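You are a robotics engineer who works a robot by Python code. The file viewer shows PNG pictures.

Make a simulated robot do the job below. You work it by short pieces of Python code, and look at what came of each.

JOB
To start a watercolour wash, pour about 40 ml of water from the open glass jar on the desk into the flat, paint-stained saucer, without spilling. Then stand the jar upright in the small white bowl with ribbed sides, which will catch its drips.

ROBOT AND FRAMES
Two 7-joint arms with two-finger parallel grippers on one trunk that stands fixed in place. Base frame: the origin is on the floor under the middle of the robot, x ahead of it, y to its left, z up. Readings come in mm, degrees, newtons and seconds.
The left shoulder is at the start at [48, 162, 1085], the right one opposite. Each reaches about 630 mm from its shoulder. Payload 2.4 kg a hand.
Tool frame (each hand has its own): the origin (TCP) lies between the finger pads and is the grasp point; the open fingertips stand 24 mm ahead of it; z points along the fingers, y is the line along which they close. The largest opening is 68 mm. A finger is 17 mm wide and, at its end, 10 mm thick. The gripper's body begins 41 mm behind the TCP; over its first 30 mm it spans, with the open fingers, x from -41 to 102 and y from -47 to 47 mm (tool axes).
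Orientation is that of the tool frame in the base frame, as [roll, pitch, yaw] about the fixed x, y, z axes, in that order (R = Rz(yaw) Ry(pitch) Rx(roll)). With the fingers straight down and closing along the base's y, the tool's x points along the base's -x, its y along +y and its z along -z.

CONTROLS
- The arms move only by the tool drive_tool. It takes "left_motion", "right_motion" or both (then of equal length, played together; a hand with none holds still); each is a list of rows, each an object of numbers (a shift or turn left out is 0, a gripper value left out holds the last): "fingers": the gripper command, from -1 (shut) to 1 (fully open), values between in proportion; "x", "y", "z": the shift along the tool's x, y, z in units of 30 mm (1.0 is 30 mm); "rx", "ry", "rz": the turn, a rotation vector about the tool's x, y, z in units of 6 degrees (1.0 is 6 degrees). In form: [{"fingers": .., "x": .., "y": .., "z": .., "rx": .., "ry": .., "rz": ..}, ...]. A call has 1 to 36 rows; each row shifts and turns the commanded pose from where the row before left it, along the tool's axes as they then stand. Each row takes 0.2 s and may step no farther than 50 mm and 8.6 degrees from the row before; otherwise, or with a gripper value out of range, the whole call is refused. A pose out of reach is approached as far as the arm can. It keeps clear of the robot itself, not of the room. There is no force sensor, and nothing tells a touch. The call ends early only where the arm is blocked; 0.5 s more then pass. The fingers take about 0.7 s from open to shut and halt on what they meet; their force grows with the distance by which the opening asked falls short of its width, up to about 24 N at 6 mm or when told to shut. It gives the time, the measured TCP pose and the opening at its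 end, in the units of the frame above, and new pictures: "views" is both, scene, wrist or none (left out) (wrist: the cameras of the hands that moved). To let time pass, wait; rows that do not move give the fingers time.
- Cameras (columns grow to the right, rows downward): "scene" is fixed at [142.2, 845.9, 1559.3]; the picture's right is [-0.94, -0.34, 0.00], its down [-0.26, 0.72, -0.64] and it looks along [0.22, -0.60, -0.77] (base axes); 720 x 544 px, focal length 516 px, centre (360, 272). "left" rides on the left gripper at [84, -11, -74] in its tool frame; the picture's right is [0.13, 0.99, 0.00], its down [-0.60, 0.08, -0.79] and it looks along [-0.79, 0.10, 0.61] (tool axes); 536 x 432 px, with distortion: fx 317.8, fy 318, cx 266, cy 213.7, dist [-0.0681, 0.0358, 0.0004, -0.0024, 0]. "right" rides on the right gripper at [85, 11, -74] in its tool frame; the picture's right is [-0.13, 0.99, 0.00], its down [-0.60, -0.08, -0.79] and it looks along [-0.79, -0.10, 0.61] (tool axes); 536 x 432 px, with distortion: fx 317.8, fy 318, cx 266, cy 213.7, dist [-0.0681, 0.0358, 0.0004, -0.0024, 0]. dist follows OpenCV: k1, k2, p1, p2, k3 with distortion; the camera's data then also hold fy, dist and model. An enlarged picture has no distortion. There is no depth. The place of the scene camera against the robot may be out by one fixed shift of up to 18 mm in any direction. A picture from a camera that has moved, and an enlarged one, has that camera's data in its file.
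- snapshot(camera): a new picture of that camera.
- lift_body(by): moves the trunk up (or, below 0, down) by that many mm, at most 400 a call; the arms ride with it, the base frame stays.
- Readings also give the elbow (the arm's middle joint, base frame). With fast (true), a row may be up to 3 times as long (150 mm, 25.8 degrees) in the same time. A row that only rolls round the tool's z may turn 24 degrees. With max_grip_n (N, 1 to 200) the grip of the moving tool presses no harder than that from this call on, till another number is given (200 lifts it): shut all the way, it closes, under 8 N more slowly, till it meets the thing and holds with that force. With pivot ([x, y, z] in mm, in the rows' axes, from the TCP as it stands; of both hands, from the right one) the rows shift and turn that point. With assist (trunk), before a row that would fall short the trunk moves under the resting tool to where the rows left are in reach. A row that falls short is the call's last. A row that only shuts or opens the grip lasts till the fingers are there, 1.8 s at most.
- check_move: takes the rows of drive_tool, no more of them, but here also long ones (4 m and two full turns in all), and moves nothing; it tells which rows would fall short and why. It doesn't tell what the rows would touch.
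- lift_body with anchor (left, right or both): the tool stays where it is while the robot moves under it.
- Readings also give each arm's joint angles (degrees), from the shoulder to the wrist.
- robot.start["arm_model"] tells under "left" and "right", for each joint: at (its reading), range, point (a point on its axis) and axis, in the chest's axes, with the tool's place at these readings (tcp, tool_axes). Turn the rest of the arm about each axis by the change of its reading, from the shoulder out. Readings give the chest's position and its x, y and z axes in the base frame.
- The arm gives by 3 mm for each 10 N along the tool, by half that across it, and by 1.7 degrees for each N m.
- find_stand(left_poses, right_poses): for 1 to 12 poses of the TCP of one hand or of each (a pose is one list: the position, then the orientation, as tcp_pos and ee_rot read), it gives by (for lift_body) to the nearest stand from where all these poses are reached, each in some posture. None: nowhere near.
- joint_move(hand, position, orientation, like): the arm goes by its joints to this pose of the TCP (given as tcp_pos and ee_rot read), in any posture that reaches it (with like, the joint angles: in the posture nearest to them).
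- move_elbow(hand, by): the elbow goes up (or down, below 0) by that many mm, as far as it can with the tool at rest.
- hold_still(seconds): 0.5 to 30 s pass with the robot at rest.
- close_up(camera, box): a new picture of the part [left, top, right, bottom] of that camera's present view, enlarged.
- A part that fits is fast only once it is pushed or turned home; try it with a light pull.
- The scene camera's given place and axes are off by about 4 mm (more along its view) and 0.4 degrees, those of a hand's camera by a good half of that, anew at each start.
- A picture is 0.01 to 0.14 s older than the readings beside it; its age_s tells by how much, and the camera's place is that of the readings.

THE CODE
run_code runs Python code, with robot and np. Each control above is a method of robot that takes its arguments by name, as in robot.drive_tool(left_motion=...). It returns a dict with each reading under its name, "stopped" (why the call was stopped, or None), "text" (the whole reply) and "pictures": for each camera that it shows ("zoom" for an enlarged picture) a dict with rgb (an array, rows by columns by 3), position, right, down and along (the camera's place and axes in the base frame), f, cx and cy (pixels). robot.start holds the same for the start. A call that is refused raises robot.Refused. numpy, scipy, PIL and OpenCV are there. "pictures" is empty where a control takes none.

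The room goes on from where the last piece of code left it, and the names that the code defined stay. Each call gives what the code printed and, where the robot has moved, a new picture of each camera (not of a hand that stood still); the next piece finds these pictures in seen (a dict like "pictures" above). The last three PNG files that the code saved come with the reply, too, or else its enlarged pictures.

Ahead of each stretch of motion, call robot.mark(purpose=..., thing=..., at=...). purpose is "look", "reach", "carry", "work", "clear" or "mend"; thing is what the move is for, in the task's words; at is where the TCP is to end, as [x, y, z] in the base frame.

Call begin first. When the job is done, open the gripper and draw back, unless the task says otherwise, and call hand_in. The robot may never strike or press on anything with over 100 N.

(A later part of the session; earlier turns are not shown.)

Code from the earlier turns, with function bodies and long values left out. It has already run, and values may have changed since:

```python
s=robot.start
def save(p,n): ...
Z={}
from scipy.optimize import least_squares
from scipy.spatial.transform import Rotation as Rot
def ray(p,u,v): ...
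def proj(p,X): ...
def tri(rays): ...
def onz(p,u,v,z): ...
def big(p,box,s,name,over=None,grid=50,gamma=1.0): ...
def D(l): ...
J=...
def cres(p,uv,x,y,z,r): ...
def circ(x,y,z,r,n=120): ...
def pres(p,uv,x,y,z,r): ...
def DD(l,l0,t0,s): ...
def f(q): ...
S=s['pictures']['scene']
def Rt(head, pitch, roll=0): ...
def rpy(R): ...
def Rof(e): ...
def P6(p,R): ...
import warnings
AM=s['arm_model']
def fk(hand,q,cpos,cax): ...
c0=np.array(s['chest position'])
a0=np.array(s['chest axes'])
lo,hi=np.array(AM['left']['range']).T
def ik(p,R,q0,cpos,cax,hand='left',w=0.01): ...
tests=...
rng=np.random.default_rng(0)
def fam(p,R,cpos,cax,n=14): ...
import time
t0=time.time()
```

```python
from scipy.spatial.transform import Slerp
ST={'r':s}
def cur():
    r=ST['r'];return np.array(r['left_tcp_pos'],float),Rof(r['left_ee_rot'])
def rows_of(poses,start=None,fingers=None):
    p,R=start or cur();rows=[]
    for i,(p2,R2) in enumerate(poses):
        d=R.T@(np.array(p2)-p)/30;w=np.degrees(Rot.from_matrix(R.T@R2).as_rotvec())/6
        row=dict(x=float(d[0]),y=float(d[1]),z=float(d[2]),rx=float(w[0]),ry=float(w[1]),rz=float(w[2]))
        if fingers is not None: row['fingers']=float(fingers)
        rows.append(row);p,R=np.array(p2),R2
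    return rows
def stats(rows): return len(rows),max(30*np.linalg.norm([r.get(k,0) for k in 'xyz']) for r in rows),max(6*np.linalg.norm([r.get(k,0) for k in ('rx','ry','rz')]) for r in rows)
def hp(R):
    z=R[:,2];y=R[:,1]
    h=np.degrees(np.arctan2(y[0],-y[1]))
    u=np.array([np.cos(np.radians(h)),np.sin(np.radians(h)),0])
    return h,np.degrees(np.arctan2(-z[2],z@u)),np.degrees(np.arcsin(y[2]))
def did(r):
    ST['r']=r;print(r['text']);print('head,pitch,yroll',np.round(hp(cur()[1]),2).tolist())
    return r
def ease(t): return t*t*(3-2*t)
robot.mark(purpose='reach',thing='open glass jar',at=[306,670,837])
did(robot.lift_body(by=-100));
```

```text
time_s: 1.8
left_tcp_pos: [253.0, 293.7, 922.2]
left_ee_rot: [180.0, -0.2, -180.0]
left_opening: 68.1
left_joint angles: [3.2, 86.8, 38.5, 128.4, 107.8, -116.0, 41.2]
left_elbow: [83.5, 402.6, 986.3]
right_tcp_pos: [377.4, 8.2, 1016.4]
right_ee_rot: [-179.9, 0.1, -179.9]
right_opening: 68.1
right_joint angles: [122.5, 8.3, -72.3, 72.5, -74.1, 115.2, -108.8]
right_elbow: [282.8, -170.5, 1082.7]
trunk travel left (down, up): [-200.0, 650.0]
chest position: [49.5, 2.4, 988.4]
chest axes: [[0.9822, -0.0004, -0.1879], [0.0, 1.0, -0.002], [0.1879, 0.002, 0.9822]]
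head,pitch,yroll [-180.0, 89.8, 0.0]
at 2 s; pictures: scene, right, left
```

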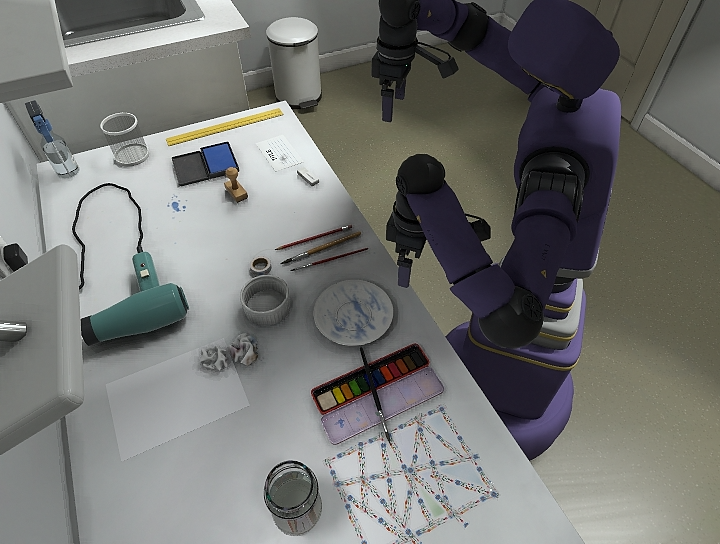

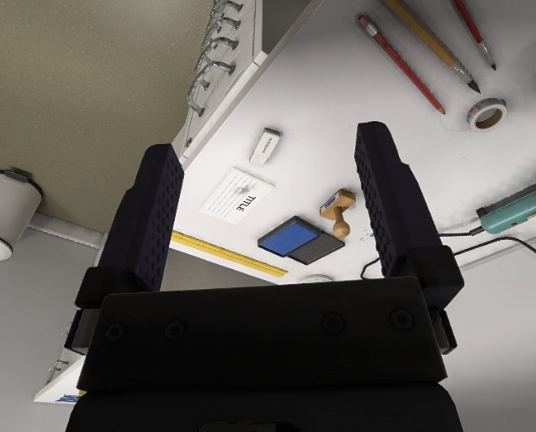

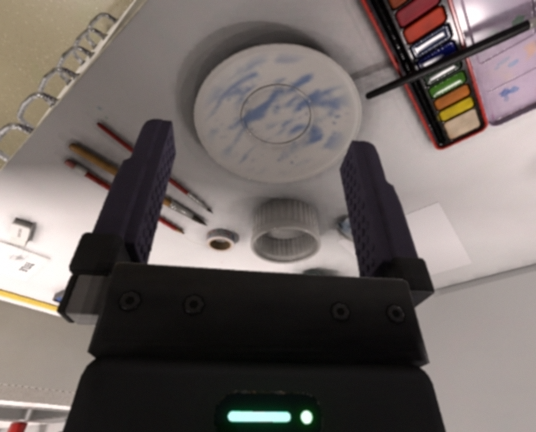

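```python
for n,cam,box in [('L3','left',[185,35,370,190]),('L4','left',[240,190,332,266])]:
    r=robot.close_up(camera=cam,box=box)
    Z[n]=r['pictures']['zoom']
    print(n,{a:b for a,b in Z[n].items() if a!='rgb'},Z[n]['rgb'].shape)
    big(Z[n],[0,0,536,434],2,n+'.png',gamma=0.8)
G=np.array([306,670,837.]);HG=60
def U(h): return np.array([np.cos(np.radians(h)),np.sin(np.radians(h)),0])
p0,R0=cur()
p1=G-95*U(HG)+[0,0,8]
N=22
path=[]
for i in range(1,N+1):
    t=i/N;e=0.5*t+0.5*ease(t)
    pos=p0+(p1-p0)*e;pos[2]=p0[2]+(p1[2]-p0[2])*e**2
    path.append((pos,Rt(180+(HG-180)*e,90*(1-e))))
rows=rows_of(path,fingers=1);print(stats(rows))
print(robot.check_move(left_motion=rows)['text'])
q=np.array(ST['r']['left_joint angles']);c1=np.array(ST['r']['chest position']);a1=np.array(ST['r']['chest axes'])
for pos,R in path:
    q,e=ik(pos,R,q,c1,a1,w=0.02);P=fk('left',q,c1,a1)[2];print(pos,q,round(e,1),P[3],P[5],pos+R@[84,-11,-74])
```

```text
L3 {'position': array([168.7, 283.7, 994.9]), 'right': array([-0.1,  1. ,  0. ]), 'down': array([0.6, 0.1, 0.8]), 'along': array([ 0.8,  0.1, -0.6]), 'f': 863.9, 'cx': 234.3, 'cy': 498.2, 'age_s': 0.123} (434, 536, 3)
L4 {'position': array([168.7, 283.7, 994.9]), 'right': array([-0.1,  1. ,  0. ]), 'down': array([0.6, 0.1, 0.8]), 'along': array([ 0.8,  0.1, -0.6]), 'f': 1806.8, 'cx': 153.1, 'cy': 135.0, 'age_s': 0.123} (434, 536, 3)
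(22, np.float64(17.311371332921393), np.float64(8.506837882653752))
left hand would fall short: row 1, 2, 3, 4, 5, 6, 7, 8, 9, 10, 11, 12, 13, 14, 15, 16, 17, 18, 19 (row 1: joint 6 at its end (1 is at the shoulder); short by 3.0 mm and 1.0 degrees; another posture of the arm reaches the last pose; with assist the robot looks for a place from which the rows are in reach)
[253.1 301.3 922.1] [ -23.7   89.    62.1  124.6  107.5 -115.    34.7] 0.3 [ 85.3 401.9 994.6] [ 260.   300.9 1087.8] [171.7 294.6 999.5]
[253.3 310.5 921.9] [  35.6   92.     0.2  121.5  108.  -115.    28. ] 0.5 [  84.6  401.4 1004.2] [ 268.6  308.5 1087.3] [ 175.5  308.8 1003.2]
[253.5 321.2 921.5] [  26.6   97.1    4.5  118.3  109.1 -112.5   19.3] 0.0 [  80.8  399.4 1023.2] [ 277.3  316.5 1085.7] [ 180.5  324.5 1007. ]
[253.7 333.2 920.8] [  19.9  100.9    7.   115.   109.2 -111.9   10.7] 0.0 [  82.3  396.6 1037.3] [ 287.2  323.6 1083.1] [ 186.7  341.2 1010.8]
[254.  346.4 919.7] [  14.3  103.9    8.5  111.9  108.2 -112.1    2. ] 0.0 [  86.3  393.5 1048.5] [ 296.9  329.5 1079.1] [ 194.   358.3 1014.2]
[254.3 360.6 918.2] [   9.6  106.6    9.3  109.3  106.1 -112.5   -6.6] 0.0 [  91.5  390.4 1057.4] [ 305.9  334.  1073.6] [ 202.3  375.1 1016.9]
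[254.5 375.7 916.2] [   5.9  108.7    9.4  107.5  102.8 -112.8  -15.1] 0.0 [  96.8  387.5 1063.9] [ 313.3  336.9 1066.5] [ 211.2  391.1 1018.8]
[254.8 391.3 913.7] [   3.2  110.4    8.5  106.6   98.3 -112.7  -23.1] 0.0 [ 101.3  385.2 1068.4] [ 318.3  338.3 1057.5] [ 220.2  405.9 1019.7]
[255.1 407.5 910.6] [   1.7  111.5    6.6  106.7   92.7 -112.   -30.4] 0.0 [ 104.1  383.7 1071. ] [ 320.5  338.8 1046.8] [ 228.8  419.3 1019.4]
[255.4 424.  907. ] [   1.5  112.3    3.5  107.8   86.3 -110.6  -36.8] 0.0 [ 104.7  383.1 1072.3] [ 319.2  338.8 1034.3] [ 236.5  431.  1017.7]
[255.8 440.7 902.9] [   2.6  112.8   -1.2  109.7   79.1 -108.2  -42.2] 0.0 [ 103.1  383.  1073.3] [ 314.4  339.  1020.2] [ 242.7  441.3 1014.6]
[256.1 457.4 898.3] [   4.7  113.7   -7.5  112.1   71.6 -104.4  -46.2] 0.0 [  99.8  382.7 1075.4] [ 306.2  340.3 1004.7] [ 247.1  450.4 1010.2]
[256.4 473.9 893.2] [  6.8 115.2 -14.9 114.6  63.8 -99.3 -48.4] 0.0 [  96.   381.6 1079.4] [294.9 343.2 988. ] [ 249.4  458.6 1004.4]
[256.7 490.1 887.8] [  8.1 117.  -22.4 116.8  55.5 -93.5 -48.6] 0.0 [  92.9  380.  1084. ] [281.3 348.3 970.4] [249.7 466.2 997.5]
[257.  505.8 882. ] [  8.5 118.5 -29.6 118.3  46.1 -87.7 -46.9] 0.0 [  91.   378.7 1087.4] [266.  355.7 952.3] [247.9 473.8 989.5]
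[257.2 520.8 876.1] [  8.1 119.3 -36.1 118.8  35.8 -82.8 -43.6] 0.0 [  90.1  378.5 1088.1] [249.9 365.5 934.2] [244.4 481.4 980.7]
[257.5 535.  870.2] [  7.1 119.2 -42.  118.   24.9 -79.1 -39.3] 0.0 [  89.9  379.7 1085.5] [234.  377.3 916.3] [239.6 489.4 971.5]
[257.8 548.2 864.4] [  6.  118.2 -47.1 115.9  14.1 -76.5 -34.4] 0.0 [  89.9  382.2 1080. ] [218.9 390.6 899.1] [234.  497.7 962. ]
[258.  560.2 858.8] [  4.7 116.6 -51.1 112.8   4.1 -75.  -29.4] 0.0 [  89.9  385.4 1072.1] [205.1 404.8 883. ] [228.  506.1 952.7]
[258.2 570.9 853.6] [  3.4 114.5 -54.2 109.   -4.8 -74.1 -24.6] 0.0 [  89.5  388.8 1062.7] [193.2 419.  868.4] [222.1 514.4 943.9]
[258.4 580.2 848.9] [  2.3 112.2 -56.4 104.9 -12.3 -73.7 -20.3] 0.0 [  88.9  392.1 1052.8] [183.3 432.3 855.6] [216.6 522.2 935.8]
[258.5 587.7 845. ] [  1.3 110.  -57.7 100.8 -18.2 -73.6 -16.7] 0.0 [  88.   394.7 1043.3] [175.5 444.  845. ] [212.  529.1 929. ]
at 2 s; pictures: scene, L3.png, L4.png
```

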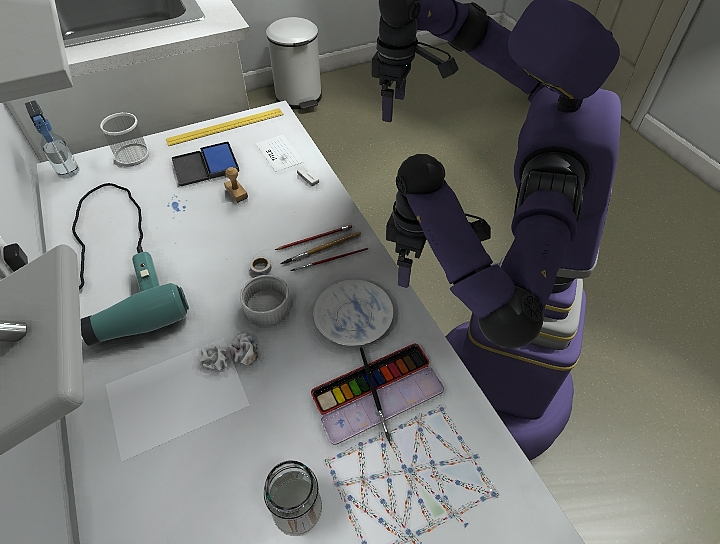

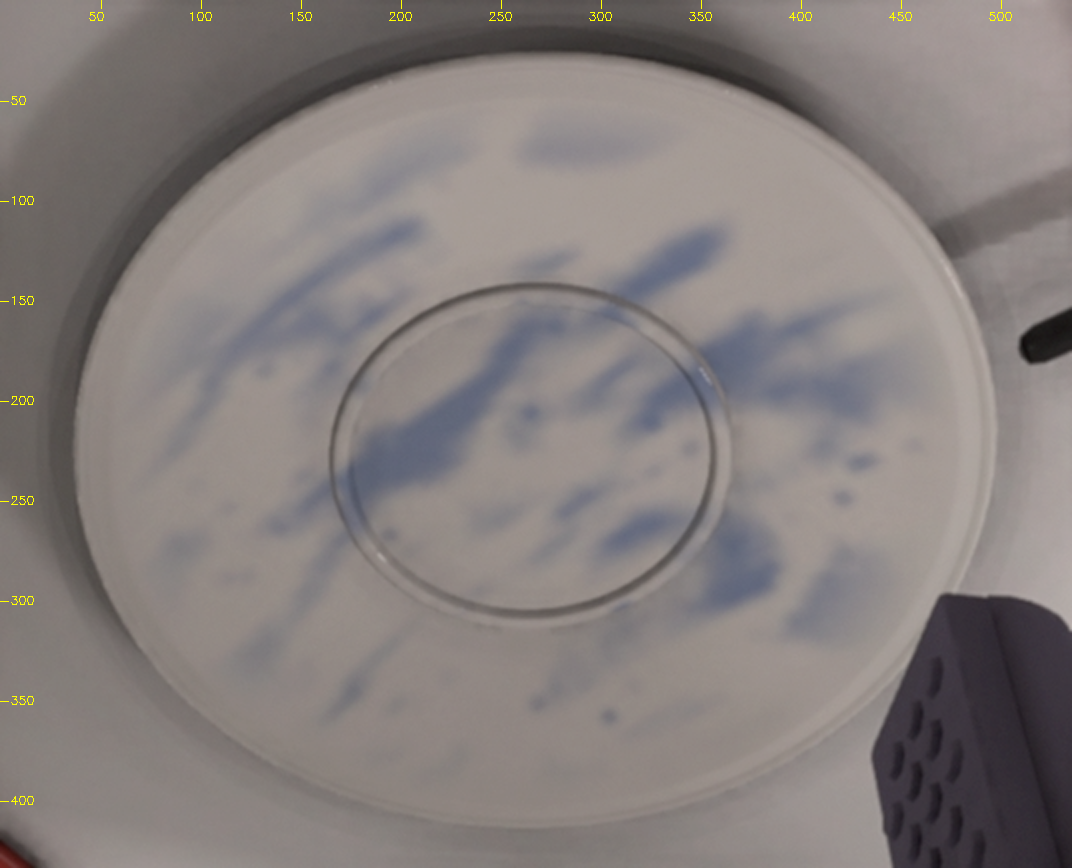

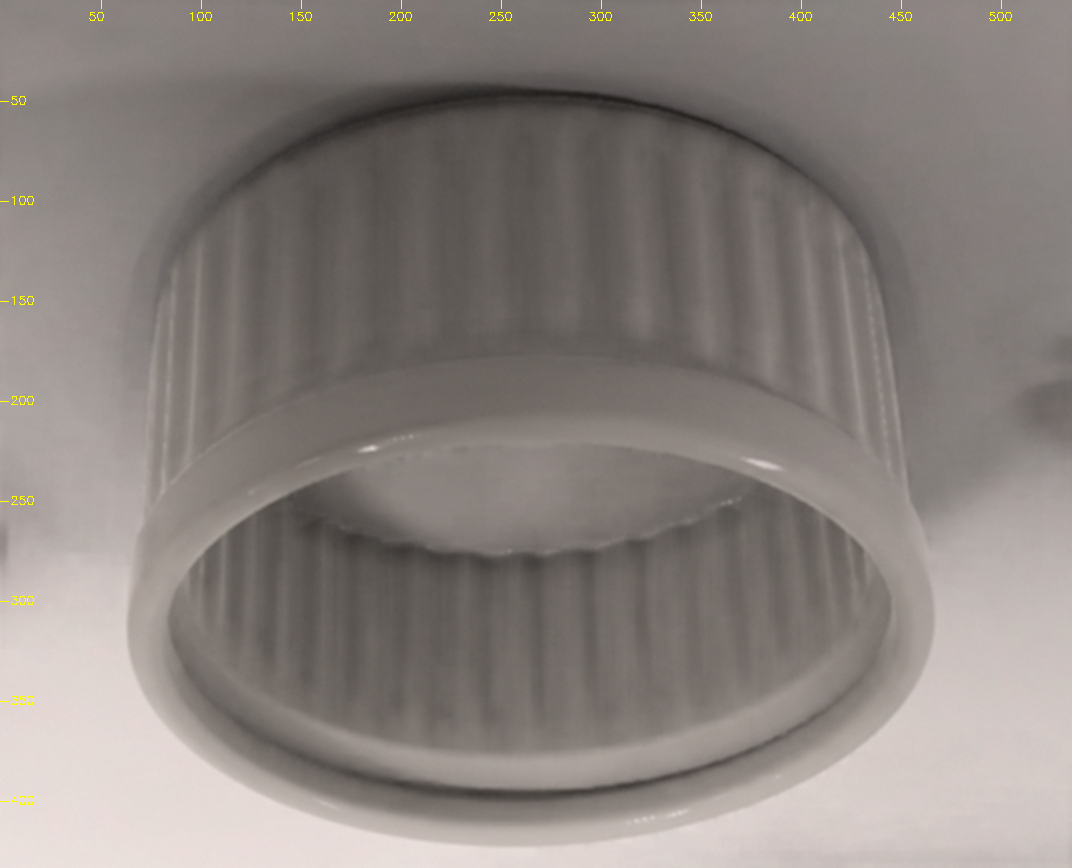

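```python
def mkpath(N,pe,re):
    path=[]
    for i in range(1,N+1):
        t=i/N;e=0.6*t+0.4*ease(t)
        pos=p0+(p1-p0)*e;pos[2]=p0[2]+(p1[2]-p0[2])*e**2
        path.append((pos,Rt(HG,90*(1-pe(e)),-120*(1-re(e)))))
    return path
print(Rt(HG,90,-120).round(2).tolist(),R0.round(2).tolist())
for nm,pe,re in [('lin',lambda e:e,lambda e:e),('pitchfirst',lambda e:1-(1-e)**1.4,lambda e:e)]:
    path=mkpath(22,pe,re)
    rows=rows_of(path,fingers=1);print(nm,stats(rows))
    try: print(robot.check_move(left_motion=rows)['text'])
    except Exception as ex: print(ex)
path=mkpath(22,lambda e:e,lambda e:e)
q=np.array(ST['r']['left_joint angles'])
for pos,R in path:
    q,e=ik(pos,R,q,c1,a1,w=0.02);P=fk('left',q,c1,a1)[2];print(pos,q,round(e,1),P[3],P[5],pos+R@[84,-11,-74])
```

```text
[[-1.0, 0.0, 0.0], [0.0, 1.0, 0.0], [-0.0, 0.0, -1.0]] [[-1.0, -0.0, -0.0], [-0.0, 1.0, 0.0], [0.0, 0.0, -1.0]]
lin (22, np.float64(16.62097118963113), np.float64(8.168952693884775))
left hand would fall short: row 5, 6, 7, 8, 9, 10, 11, 12, 13, 14, 15, 16, 17, 18, 19, 20, 21, 22 (row 5: the arm would meet the robot's body; short by 7.0 mm and 3.0 degrees; another posture of the arm reaches the last pose; with assist the robot looks for a place from which the rows are in reach)
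pitchfirst (22, np.float64(16.62097118963113), np.float64(8.485735812896559))
left hand would fall short: row 5 (row 5: the arm would meet the robot's body; short by 4.0 mm and 2.0 degrees; another posture of the arm reaches the last pose; with assist the robot looks for a place from which the rows are in reach)
[253.2 302.4 922.1] [ -21.    87.3   61.3  127.8  104.5 -115.    34.8] 0.1 [ 81.2 402.3 989. ] [ 249.4  295.8 1087.9] [166.9 293.7 993.8]
[253.4 312.5 921.9] [ -41.4   86.3   81.7  128.5  101.4 -115.    28.5] 0.1 [ 75.1 402.7 989.1] [ 245.1  298.1 1087. ] [165.  306.5 991.3]
[253.6 323.7 921.4] [ -50.1   84.9   90.2  129.2   97.6 -115.    21.5] 0.0 [ 68.5 402.9 988. ] [ 240.3  300.8 1085.2] [163.5 321.  988.7]
[253.8 336.  920.6] [ -52.    83.1   91.9  130.1   93.1 -115.    13.7] 0.0 [ 61.6 402.9 985.1] [ 235.2  303.8 1082.3] [162.4 336.7 986.2]
[254.  349.3 919.4] [ -52.3   81.1   91.9  131.1   88.  -114.6    5.3] 0.0 [ 54.  402.7 981.2] [ 229.8  307.2 1078.1] [161.9 353.6 983.9]
[254.3 363.3 917.9] [ -52.9   78.7   91.8  132.2   82.5 -113.6   -3.7] 0.0 [ 45.3 402.  977. ] [ 224.2  311.1 1072.5] [162.2 371.1 982. ]
[254.6 378.  915.9] [ -53.9   76.2   91.6  133.2   76.5 -111.7  -13. ] 0.0 [ 35.4 400.8 972.5] [ 218.5  315.4 1065.3] [163.2 388.9 980.5]
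[254.9 393.2 913.4] [ -55.3   73.3   91.1  134.2   70.2 -108.8  -22.3] 0.0 [ 24.5 399.  968.3] [ 212.8  320.3 1056.4] [164.9 406.5 979.5]
[255.2 408.8 910.4] [ -57.1   70.4   90.5  134.9   63.7 -104.9  -31.3] 0.0 [ 12.8 396.4 964.6] [ 207.3  325.9 1045.9] [167.2 423.5 978.9]
[255.5 424.7 906.9] [ -59.3   67.4   89.4  135.4   57.1 -100.   -39.8] 0.0 [  0.8 393.2 961.9] [ 202.   332.1 1033.8] [170.  439.6 978.5]
[255.8 440.7 902.9] [-61.7  64.5  87.9 135.4  50.3 -94.3 -47.3] 0.0 [-11.  389.4 960.4] [ 197.1  339.  1020.2] [173.3 454.4 978.2]
[256.  456.7 898.5] [-64.2  61.9  85.9 134.9  43.3 -87.9 -53.6] 0.0 [-21.6 385.6 960.3] [ 192.6  346.7 1005.3] [176.9 467.7 977.6]
[256.3 472.6 893.6] [-66.   59.8  82.9 133.8  35.8 -81.7 -58.9] 0.0 [-30.1 382.1 959.7] [188.6 355.2 989.3] [180.7 479.3 976.5]
[256.6 488.2 888.4] [-66.   58.1  78.7 132.   27.9 -75.9 -63.7] 0.0 [-36.1 379.  956.3] [185.1 364.3 972.4] [184.5 489.3 974.7]
[256.9 503.5 882.9] [-66.   57.   74.5 129.5  19.8 -70.4 -67.2] 0.0 [-40.  376.7 953.4] [182.2 374.  955. ] [188.4 497.8 971.9]
[257.2 518.1 877.2] [-66.   56.5  70.4 126.4  11.6 -65.4 -69.2] 0.0 [-41.8 375.5 951.1] [179.9 384.2 937.4] [192.2 504.8 968.1]
[257.5 532.2 871.4] [-66.   56.7  66.5 122.7   3.2 -61.1 -69.6] 0.0 [-41.3 375.4 949.5] [178.1 394.7 919.9] [196.  510.7 963.1]
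[257.7 545.4 865.6] [-66.   57.5  62.7 118.6  -5.2 -57.8 -68.6] 0.0 [-38.8 376.5 948.5] [176.8 405.3 902.7] [199.6 515.6 957.2]
[257.9 557.7 860. ] [-65.6  58.7  58.9 114.2 -13.3 -55.6 -66.7] 0.0 [-34.5 378.3 947.3] [176.  415.8 886.4] [203.  519.8 950.5]
[258.1 569.  854.5] [-64.8  60.2  55.2 109.7 -20.8 -54.5 -64.2] 0.0 [-28.8 380.6 945.8] [175.6 426.  871.1] [206.3 523.3 943.3]
[258.3 579.  849.5] [-63.9  62.   51.5 105.1 -27.3 -54.2 -61.5] 0.0 [-22.1 383.1 944.6] [175.4 435.5 857.2] [209.3 526.4 936. ]
[258.5 587.7 845. ] [-63.   63.9  47.9 100.8 -32.6 -54.7 -58.7] 0.0 [-14.8 385.7 943.9] [175.5 444.  844.9] [212.  529.1 929. ]
at 2 s; pictures: scene
```

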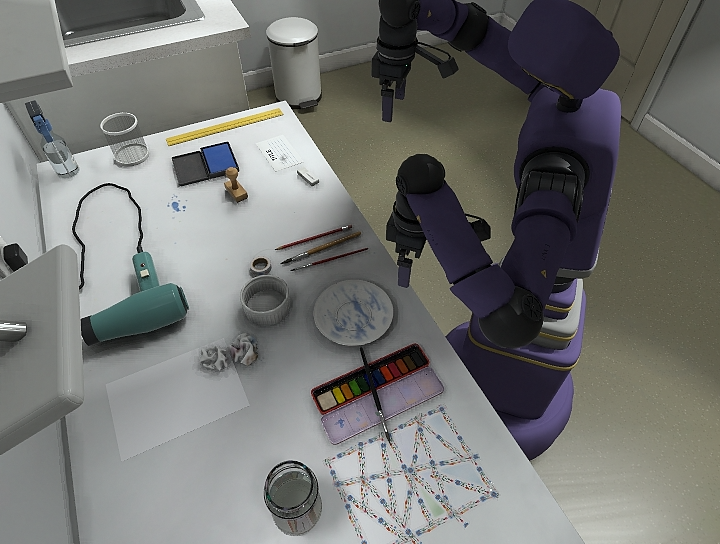

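```python
def mkpath(N,h0,pw,rw,bow):
    def pose(e):
        pos=p0+(p1-p0)*e;pos[2]=p0[2]+(p1[2]-p0[2])*e**2.5
        pos[0]+=bow*4*e*(1-e)
        h=h0+(HG-h0)*e
        return pos,Rt(h,90*(1-e)**pw,(h0-180)*(1-e**rw))
    E=np.linspace(0,1,200);PP=[pose(e) for e in E]
    L=np.r_[0,np.cumsum([np.hypot(np.degrees(Rot.from_matrix(a[1].T@b[1]).magnitude()),np.linalg.norm(a[0]-b[0])/5) for a,b in zip(PP,PP[1:])])]
    t=np.arange(1,N+1)/N
    return [pose(e) for e in np.interp((0.7*t+0.3*ease(t))*L[-1],L,E)]
for a in [(20,1.5,1.2,30),(30,1.6,1.4,30),(40,1.6,1.4,40),(10,1.3,1.1,40),(60,1.8,1.5,40),(30,2,1.5,20)]:
    path=mkpath(24,*a);rows=rows_of(path,fingers=1)
    print(a,stats(rows),min((pos+R@[110,0,-80])[2] for pos,R in path))
    try: print('   ',robot.check_move(left_motion=rows)['text'])
    except Exception as ex: print(ex)
```

```text
(20, 1.5, 1.2, 30) (24, np.float64(14.390049759665688), np.float64(8.463347577941365)) 944.0207562426175
    every row is in reach
(30, 1.6, 1.4, 30) (24, np.float64(14.73319333339243), np.float64(8.451299887502365)) 938.8355469347628
    every row is in reach
(40, 1.6, 1.4, 40) (24, np.float64(14.664022969553749), np.float64(8.173781504819129)) 949.0880746917658
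    every row is in reach
(10, 1.3, 1.1, 40) (24, np.float64(14.4939650068725), np.float64(8.482855581507648)) 948.6528434168187
    every row is in reach
(60, 1.8, 1.5, 40) (24, np.float64(14.957625791474749), np.float64(7.794254823750629)) 955.0
    every row is in reach
(30, 2, 1.5, 20) (24, np.float64(15.246477746618792), np.float64(8.800729228822881)) 922.4543362704412
    left hand would fall short: row 7, 8, 9, 10, 11 (row 7: joint 4 at its end (1 is at the shoulder); short by 5.0 mm and 3.0 degrees; another posture of the arm reaches the last pose; with assist the robot looks for a place from which the rows are in reach)
at 2 s; pictures: scene
```

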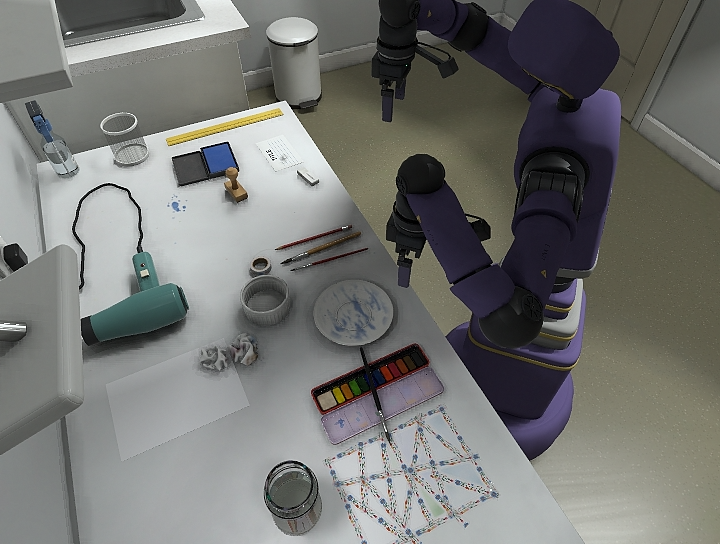

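```python
path=mkpath(24,40,1.6,1.4,40);rows=rows_of(path,fingers=1)
r=did(robot.drive_tool(left_motion=rows))
r=robot.snapshot(camera='left');Z['A0']=r['pictures']['left']
print(proj(Z['A0'],[[306,670,846],[306,670,740]]))
```

```text
time_s: 7.1
left_tcp_pos: [257.6, 588.5, 844.9]
left_ee_rot: [27.8, -89.9, -147.9]
left_opening: 68.1
left_joint angles: [-48.0, 54.9, 45.5, 102.2, -34.0, -47.9, -71.7]
left_elbow: [-29.3, 368.7, 903.4]
right_tcp_pos: [378.1, 8.2, 1014.5]
right_ee_rot: [-179.9, 0.0, 180.0]
right_opening: 68.1
right_joint angles: [122.5, 8.3, -72.2, 72.2, -74.2, 115.5, -109.1]
right_elbow: [287.1, -172.5, 1082.6]
left joints allow a turn about the tool's z of: [110.0, -360.0]
trunk travel left (down, up): [-200.0, 650.0]
chest position: [49.0, 1.1, 987.1]
chest axes: [[0.9821, -0.0005, -0.1885], [0.0, 1.0, -0.0026], [0.1885, 0.0026, 0.9821]]
head,pitch,yroll [59.9, -0.09, 0.05]
[[267.3  56.4]
 [249.5 187.7]]
at 7 s; pictures: scene, left
```

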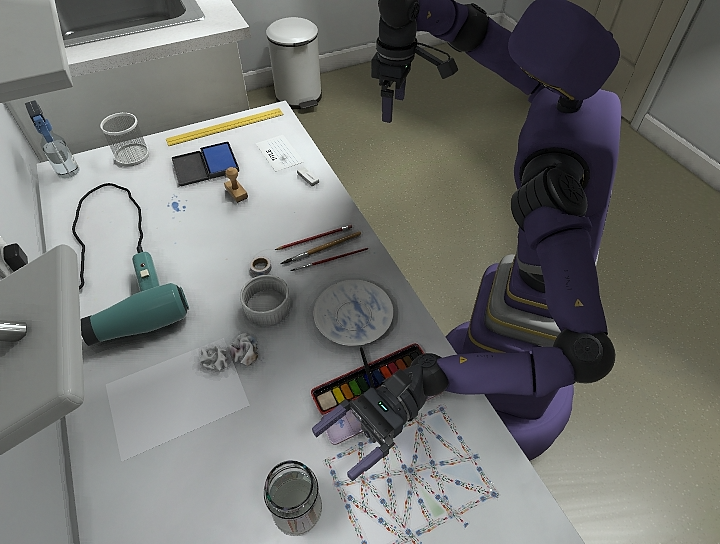

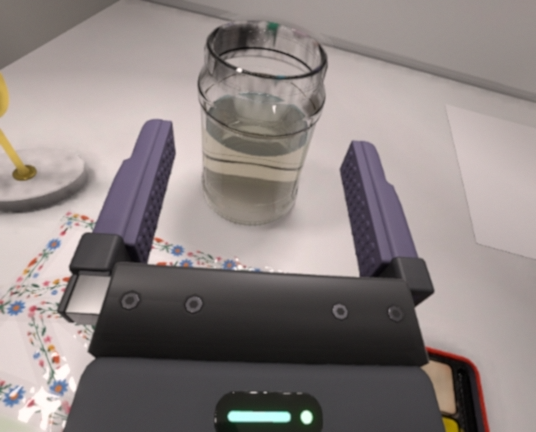

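```python
for n,cam,box in [('A1','left',[185,10,340,135]),('A2','left',[180,80,340,230])]:
    r=robot.close_up(camera=cam,box=box)
    Z[n]=r['pictures']['zoom']
    print(n,{a:b for a,b in Z[n].items() if a!='rgb'},Z[n]['rgb'].shape)
    big(Z[n],[0,0,536,434],2,n+'.png',gamma=1)
print(onz(Z['A0'],25,172,755))
r=robot.close_up(camera='scene',box=[255,395,415,515]);Z['S1']=r['pictures']['zoom'];big(Z['S1'],[0,0,720,544],1.5,'S1.png')
```

```text
A1 {'position': array([210.7, 528.4, 927. ]), 'right': array([ 0.9, -0.5,  0.1]), 'down': array([-0.3, -0.7, -0.6]), 'along': array([ 0.4,  0.5, -0.8]), 'f': 1059.6, 'cx': 278.3, 'cy': 697.3, 'age_s': 0.11} (434, 536, 3)
A2 {'position': array([210.7, 528.4, 927. ]), 'right': array([ 0.9, -0.5,  0.1]), 'down': array([-0.3, -0.7, -0.6]), 'along': array([ 0.4,  0.5, -0.8]), 'f': 906.3, 'cx': 284.6, 'cy': 387.1, 'age_s': 0.11} (434, 536, 3)
[162.5 733.5 755. ]
at 7 s; pictures: A1.png, A2.png, S1.png
```

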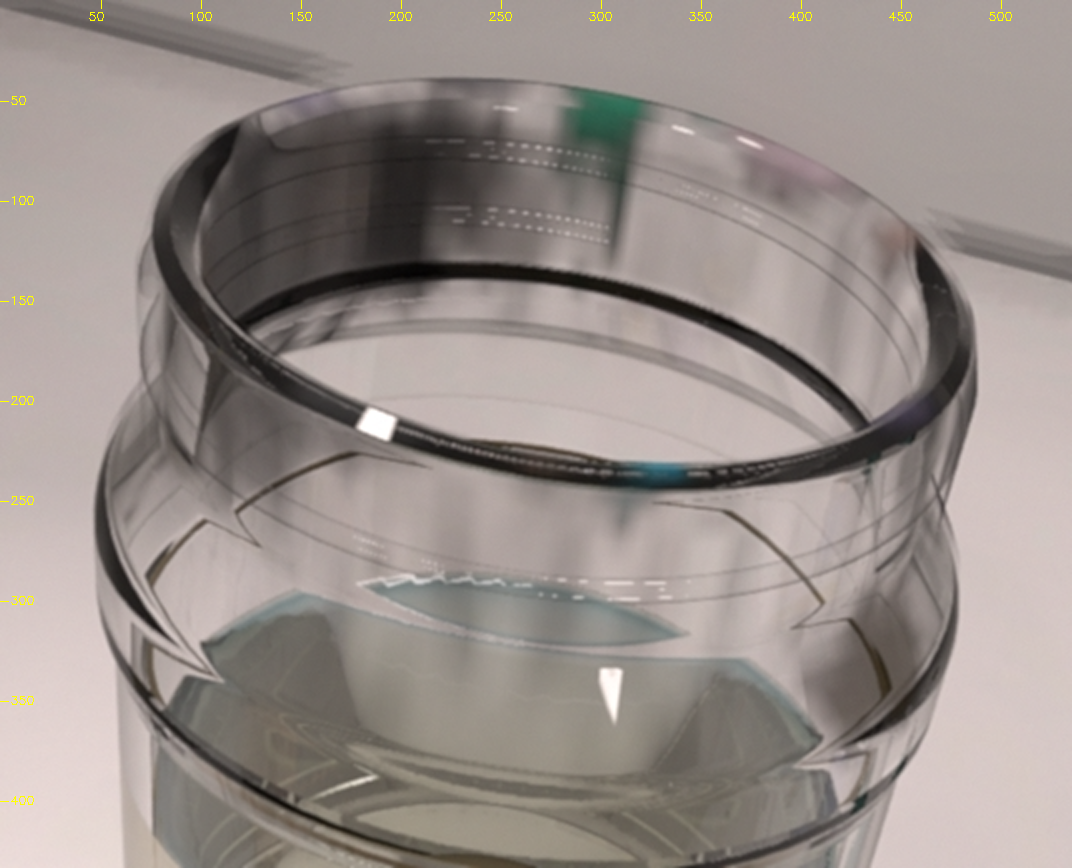

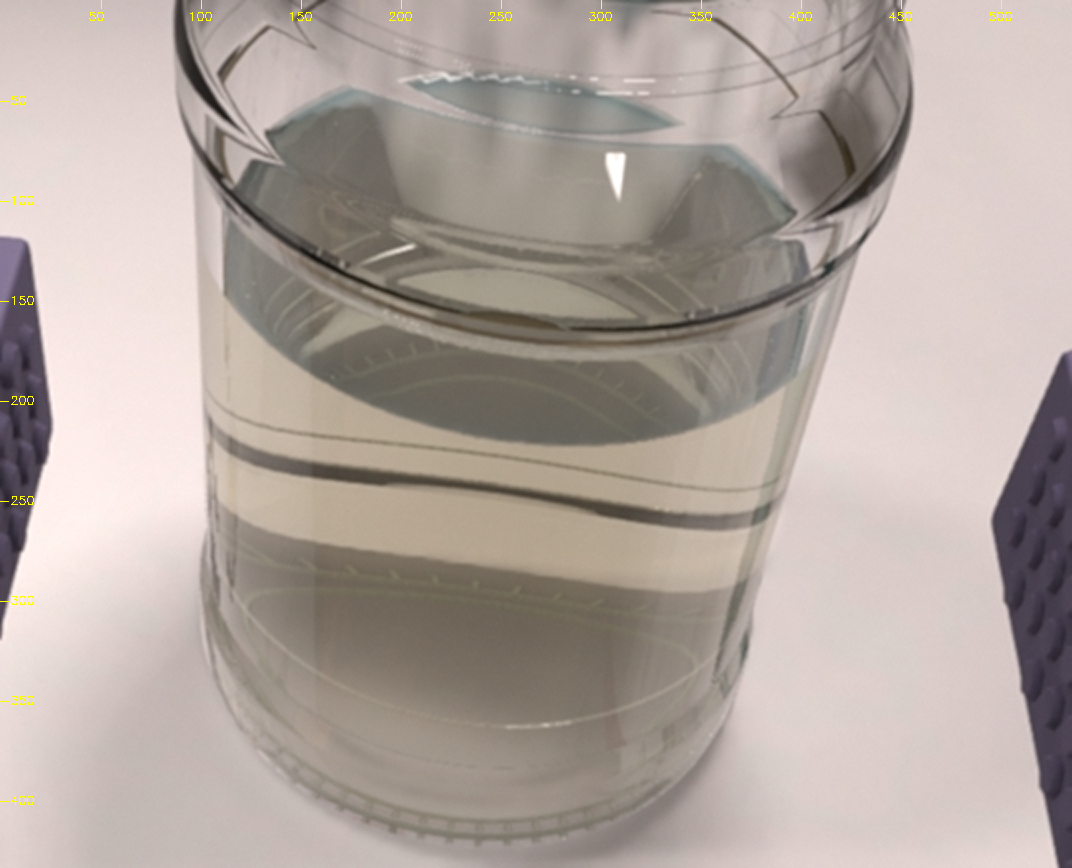

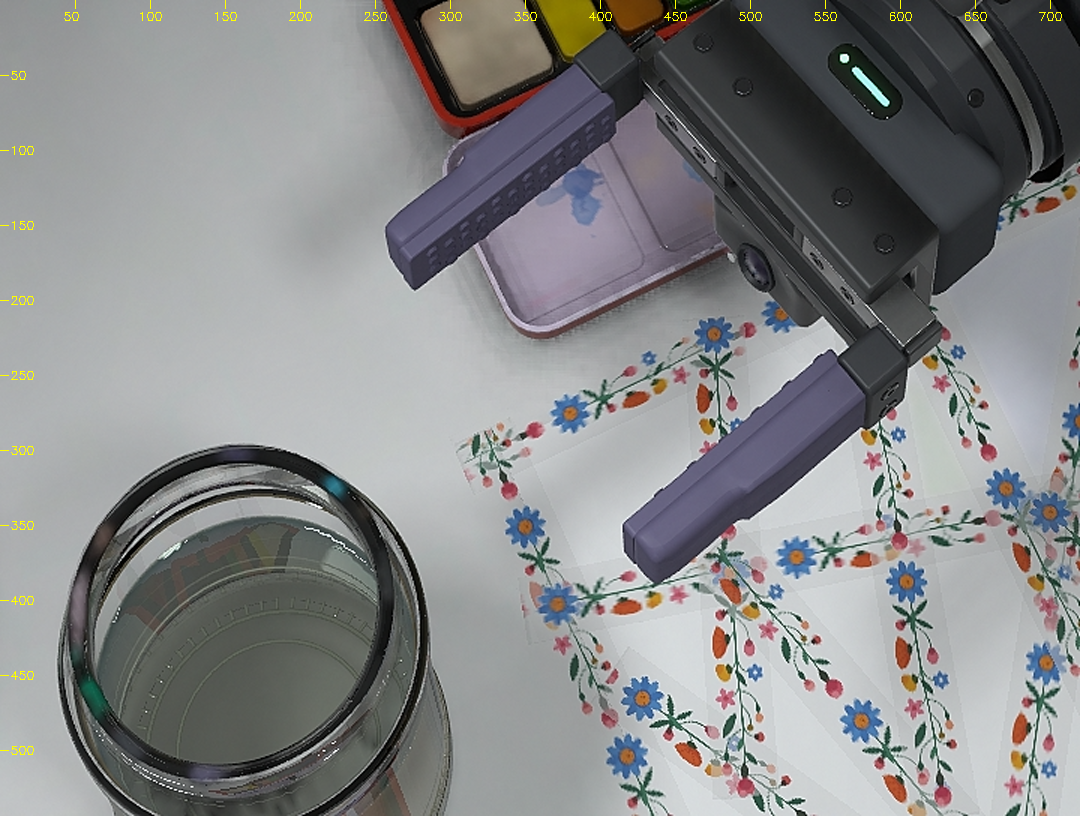

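```python
def H(l): return [(x/2-.5,y/2-.5) for x,y in l]
A1={'rimo_far':H([(470,78),(350,88),(250,115),(180,165),(153,230),(600,92),(750,135),(880,205),(950,275),(975,340)]),
'rimo_near':H([(650,489),(500,470),(380,438),(260,375),(180,300),(800,478),(900,445),(960,390)]),
'rimi_near':H([(650,463),(500,443),(380,410),(260,340),(205,280),(800,452),(880,420),(925,370)])}
A2={'water':H([(570,444),(450,428),(350,392),(270,340),(700,425),(780,385)]),
'foot':H([(510,845),(400,828),(320,790),(620,822),(690,770)])}
pa=Z['A1'];pb=Z['A2'];p=Z['jar2']
def f(q):
    x,y=q[:2]
    return np.r_[pres(pa,A1['rimo_far']+A1['rimo_near'],x,y,q[2],q[3]),pres(p,J['rimo'],x+q[4]*0,y,q[2],q[3])]
o=least_squares(f,[306,670,846,32,0]);print(o.x,np.std(o.fun),o.fun)
# left only with radius given
for R_ in (31.5,32,32.5):
    o=least_squares(lambda q:pres(pa,A1['rimo_far']+A1['rimo_near'],q[0],q[1],q[2],R_),[306,670,846]);print(R_,o.x,np.std(o.fun))
def sil(p,u,v,x,y):
    o,d=ray(p,u,v);t=((np.array([x,y])-o[:2])@d[:2])/(d[:2]@d[:2]);X=o+t*d
    return np.array([np.cross(d[:2]/np.linalg.norm(d[:2]),X[:2]-[x,y]),X[2]])
o=least_squares(f,[306,670,846,32,0]);jx,jy=o.x[:2]
for uv in H([(153,230),(137,275),(139,345),(140,385),(115,430),(95,520),(102,620),(117,700),(123,850),(975,340),(977,380),(963,445),(945,505),(958,590),(945,670),(908,765),(872,860)]): print('A1',uv,sil(pa,*uv,jx,jy))
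for uv in H([(197,250),(203,400),(207,520),(200,580),(203,640),(850,270),(810,410),(770,550),(753,630),(745,690)]): print('A2',uv,sil(pb,*uv,jx,jy))
for R_ in (33,34,35,36):
    o=least_squares(lambda q:pres(pb,A2['water'],jx,jy,q[0],R_),[796]);print('water',R_,o.x,o.fun)
    o=least_squares(lambda q:pres(pb,A2['foot'],jx,jy,q[0],R_),[746]);print('foot',R_,o.x,o.fun)
```

```text
[305.6 670.7 851.   32.1   0. ] 2.350367100774109 [ 3.   0.8 -0.2 -2.7 -2.4  2.7  2.4  1.5  1.2  2.5  1.3  0.6  1.6 -1.
 -2.7  1.7  2.5  1.8 -2.9 -3.7 -4.8 -4.2 -1.8  0.4  1.8  1.9  3.3  1.8
 -0.2 -2.9]
31.5 [303.9 667.6 852.6] 1.228636749998394
32 [305.4 669.8 851.5] 1.2286368281998168
32.5 [306.9 672.  850.3] 1.2286369855379717
A1 (76.0, 114.5) [ 31.7 851.1]
A1 (68.0, 137.0) [ 33.  847.8]
A1 (69.0, 172.0) [ 33.  842.4]
A1 (69.5, 192.0) [ 32.9 839.2]
A1 (57.0, 214.5) [ 35.  835.6]
A1 (47.0, 259.5) [ 36.9 828. ]
A1 (50.5, 309.5) [ 36.7 818.7]
A1 (58.0, 349.5) [ 35.6 810.5]
A1 (61.0, 424.5) [ 35.6 793.9]
A1 (487.0, 169.5) [-32.1 853.1]
A1 (488.0, 189.5) [-33.1 850.3]
A1 (481.0, 222.0) [-33.5 845.2]
A1 (472.0, 252.0) [-33.5 840.1]
A1 (478.5, 294.5) [-36.5 833.7]
A1 (472.0, 334.5) [-37.4 826.5]
A1 (453.5, 382.0) [-36.8 816.6]
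A1 (435.5, 429.5) [-36.3 805.7]
A2 (98.0, 124.5) [ 35.5 801.7]
A2 (101.0, 199.5) [ 35.5 780.5]
A2 (103.0, 259.5) [ 35.5 760.8]
A2 (99.5, 289.5) [ 36.7 750.1]
A2 (101.0, 319.5) [ 36.6 738.3]
A2 (424.5, 134.5) [-35.9 811.8]
A2 (404.5, 204.5) [-36.2 792.4]
A2 (384.5, 274.5) [-36.6 769.7]
A2 (376.0, 314.5) [-37.5 755.4]
A2 (372.0, 344.5) [-38.9 744.2]
water 33 [803.6] [-1.  -2.3 -1.8  0.8  1.4  5.8]
foot 33 [733.4] [-0.1 -3.6 -4.3  5.6 10.4]
water 34 [804.7] [-0.3 -1.4 -1.4 -0.1  1.2  3.7]
foot 34 [735.] [ 0.4 -3.1 -4.4  4.9  8.1]
water 35 [805.8] [ 0.5 -0.6 -1.  -1.   0.9  1.7]
foot 35 [736.7] [ 0.8 -2.6 -4.4  4.4  5.9]
water 36 [806.9] [ 1.2  0.2 -0.7 -1.7  0.8 -0. ]
foot 36 [738.4] [ 1.3 -2.1 -4.4  3.9  3.9]
at 7 s; pictures: none, as the robot has not moved
```

```python
tp,tR=cur()
def T2B(X): return np.atleast_2d(X)@tR.T+tp
for n,cam,box in [('F1','left',[110,105,210,185]),('F2','left',[315,125,415,205])]:
    r=robot.close_up(camera=cam,box=box)
    Z[n]=r['pictures']['zoom']
    ov=[]
    for sy in (-1,1):
        for x in (8.5,-8.5):
            ov.append((proj(Z[n],T2B([[x,sy*34.05,z] for z in np.arange(24,-30,-1.)])),(255,0,0)))
        ov.append((proj(Z[n],T2B([[x,sy*34.05,24] for x in np.arange(-8.5,8.6,1.)])),(0,255,0)))
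        ov.append((proj(Z[n],T2B([[8.5,sy*y,24] for y in np.arange(34,44.1,1.)])),(0,255,0)))
    big(Z[n],[0,0,536,434],2,n+'.png',gamma=0.8,over=ov)
print(tR.T@(Z['F1']['position']-tp))
```

```text
[ 82.2 -10.4 -75.4]
at 7 s; pictures: F1.png, F2.png
```

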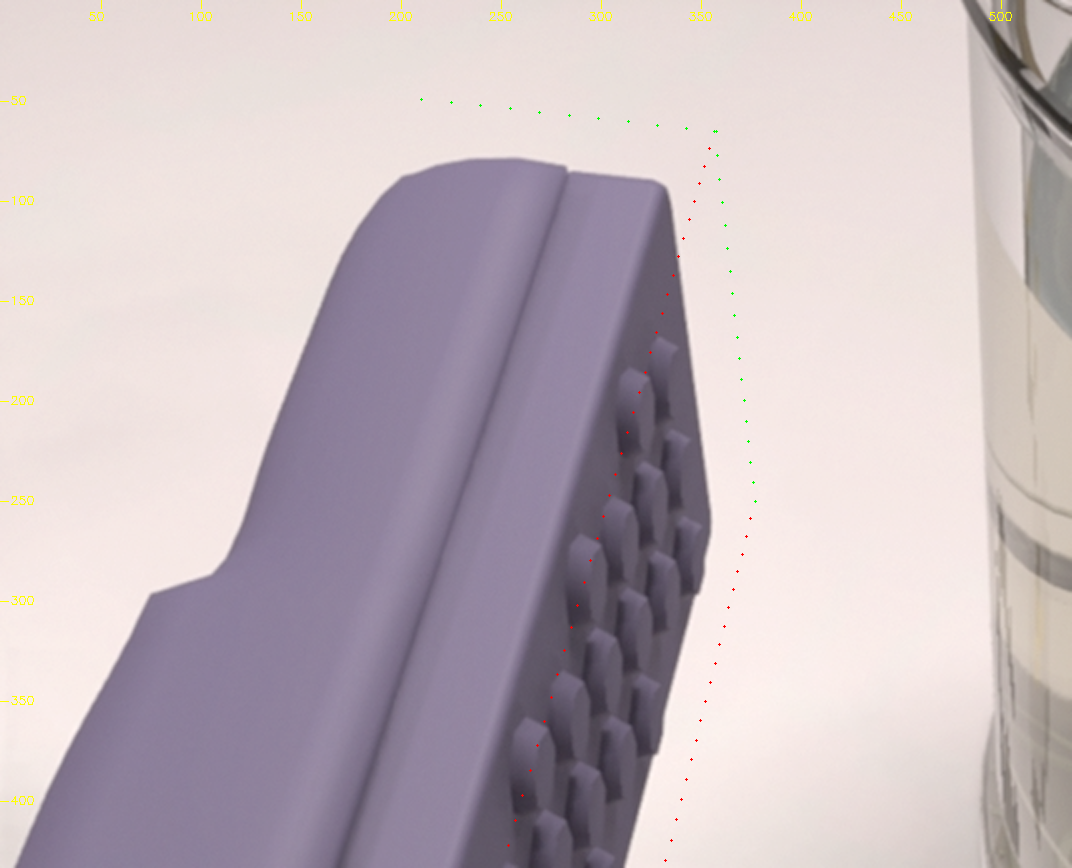

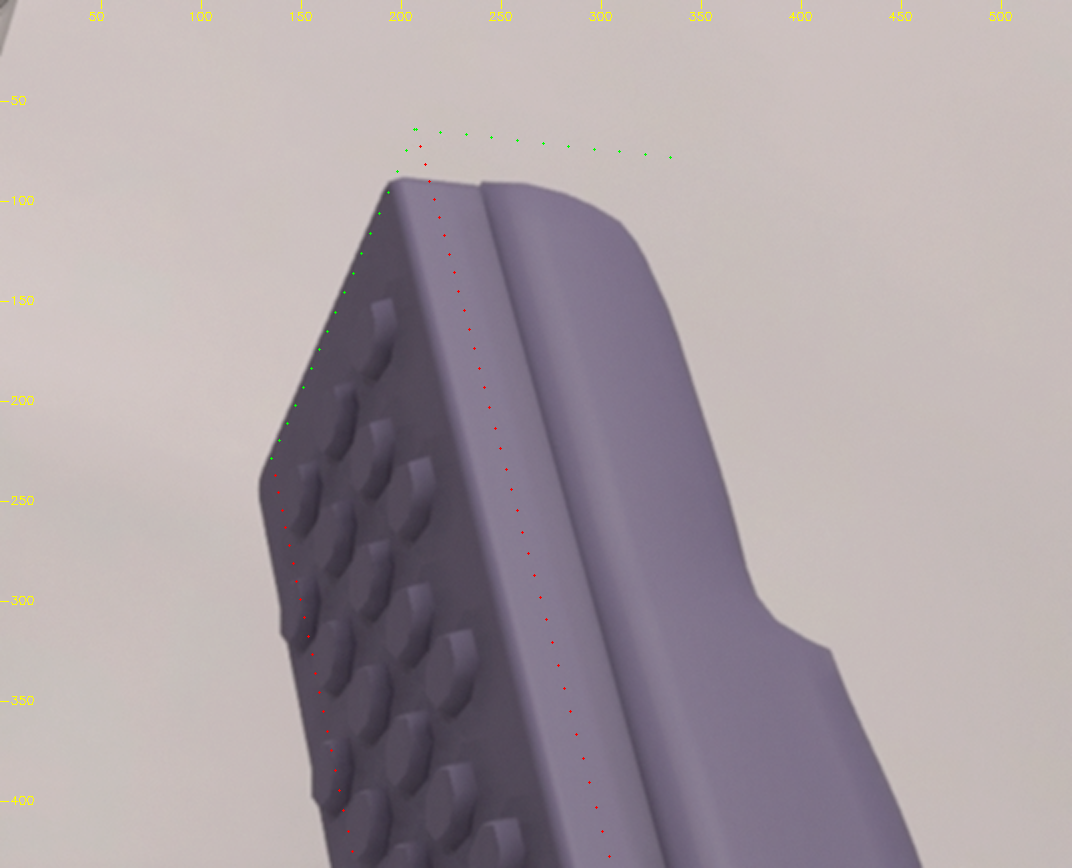

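```python
np.set_printoptions(precision=2,suppress=True)
for nm,pic,tp_,e_ in [('start',Z['L1'],[255.1,293.9,1021.6],[180,-0.1,-180]),('low',Z['L3'],[253.0,293.7,922.2],[180,-0.2,-180]),('now',Z['F1'],tp,ST['r']['left_ee_rot'])]:
    R_=Rof(e_);print(nm,R_.T@(pic['position']-np.array(tp_)),[np.round(R_.T@pic[k],4).tolist() for k in ('right','down','along')])
CR=np.c_[[tR.T@Z['F1'][k] for k in ('right','down','along')]]
def toolcam(p,pos):
    q=dict(p);q['position']=np.array(pos);q['right'],q['down'],q['along']=CR;return q
corn=[('F1',(665,182),(8.0,-34.5,24)),('F1',(712,525),(-8.0,-34.5,24)),('F2',(390,180),(8.0,34.5,24)),('F2',(258,482),(-8.0,34.5,24))]
def f(q):
    return np.concatenate([proj(toolcam(Z[n],q[:3]),[np.sign(X[0])*q[3],np.sign(X[1])*q[4],X[2]])[0]-H([uv])[0] for n,uv,X in corn]+[[(q[4]-34.5)*20]])
o=least_squares(f,[84,-11,-74,8.5,34.5]);print(o.x,o.fun);CP=o.x[:3]
def cres3(p,uv,c,ax,r):
    out=[];ax=ax/np.linalg.norm(ax)
    for u,v in uv:
        o,d=ray(p,u,v);X=o+d*((c-o)@ax)/(d@ax);dd=X-c;n=np.linalg.norm(dd)
        out.append(np.sign(n-r)*np.linalg.norm(proj(p,c+dd/n*r)[0]-[u,v]))
    return np.array(out)
for cp in (CP,[84,-9.3,-74]):
  for R_ in (31.7,32.1):
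    o=least_squares(lambda q:cres3(toolcam(pa,cp),A1['rimo_far']+A1['rimo_near'],q,tR.T@[0,0,1.],R_),[6,0,95]);print(cp,R_,o.x)
```

```text
start [ 85.43 -11.5  -74.25] [[0.13, 0.9915, 0.0015], [-0.6031, 0.0803, -0.7936], [-0.787, 0.1023, 0.6084]]
low [ 84.55 -10.   -72.41] [[0.13, 0.9916, -0.0004], [-0.6028, 0.0786, -0.794], [-0.7872, 0.1035, 0.608]]
now [ 82.22 -10.37 -75.39] [[0.1304, 0.9914, 0.0007], [-0.6046, 0.0801, -0.7924], [-0.7857, 0.1028, 0.6099]]
[ 83.14  -9.27 -74.2    7.93  34.5 ] [ 1.04  0.21 -1.16 -0.27  0.16 -0.32 -0.17  0.39 -0.  ]
[ 83.14  -9.27 -74.2 ] 31.7 [ 8.04  1.59 93.9 ]
[ 83.14  -9.27 -74.2 ] 32.1 [ 7.09  1.72 96.02]
[84, -9.3, -74] 31.7 [ 8.9   1.55 94.09]
[84, -9.3, -74] 32.1 [ 7.95  1.69 96.21]
at 7 s; pictures: none, as the robot has not moved
```

```python
def line(p0,R0,p1,R1,N,mix=0.5):
    sl=Slerp([0,1],Rot.from_matrix([R0,R1]));out=[]
    for i in range(1,N+1):
        t=i/N;e=(1-mix)*t+mix*ease(t);out.append((p0+(np.array(p1)-p0)*e,sl(e).as_matrix()))
    return out
rows=[dict(y=1.65/30*a,z=58/30*b,fingers=1) for a,b in zip([.3,.4,.3,0,0],[.15,.25,.27,.21,.12])]
r=did(robot.drive_tool(left_motion=rows))
r=robot.snapshot(camera='left');Z['B0']=r['pictures']['left']
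for n,cam,box in [('B1','left',[160,45,365,210]),('B2','left',[165,150,355,290])]:
    r=robot.close_up(camera=cam,box=box)
    Z[n]=r['pictures']['zoom']
    big(Z[n],[0,0,536,434],2,n+'.png',gamma=1)
```

```text
time_s: 9.5
left_tcp_pos: [287.7, 636.8, 845.9]
left_ee_rot: [49.3, -89.8, -169.4]
left_opening: 68.1
left_joint angles: [-38.3, 65.7, 37.3, 82.4, -34.2, -40.3, -64.5]
left_elbow: [15.1, 388.0, 916.8]
right_tcp_pos: [378.2, 8.3, 1014.6]
right_ee_rot: [-179.9, 0.0, 180.0]
right_opening: 68.1
right_joint angles: [122.5, 8.3, -72.2, 72.3, -74.1, 115.5, -109.0]
right_elbow: [287.1, -172.5, 1082.6]
left joints allow a turn about the tool's z of: [120.0, -360.0]
trunk travel left (down, up): [-200.0, 650.0]
chest position: [49.2, 1.3, 987.0]
chest axes: [[0.982, -0.0006, -0.1887], [0.0, 1.0, -0.0029], [0.1887, 0.0028, 0.982]]
head,pitch,yroll [59.9, -0.13, 0.15]
at 9 s; pictures: scene, left, B1.png, B2.png
```

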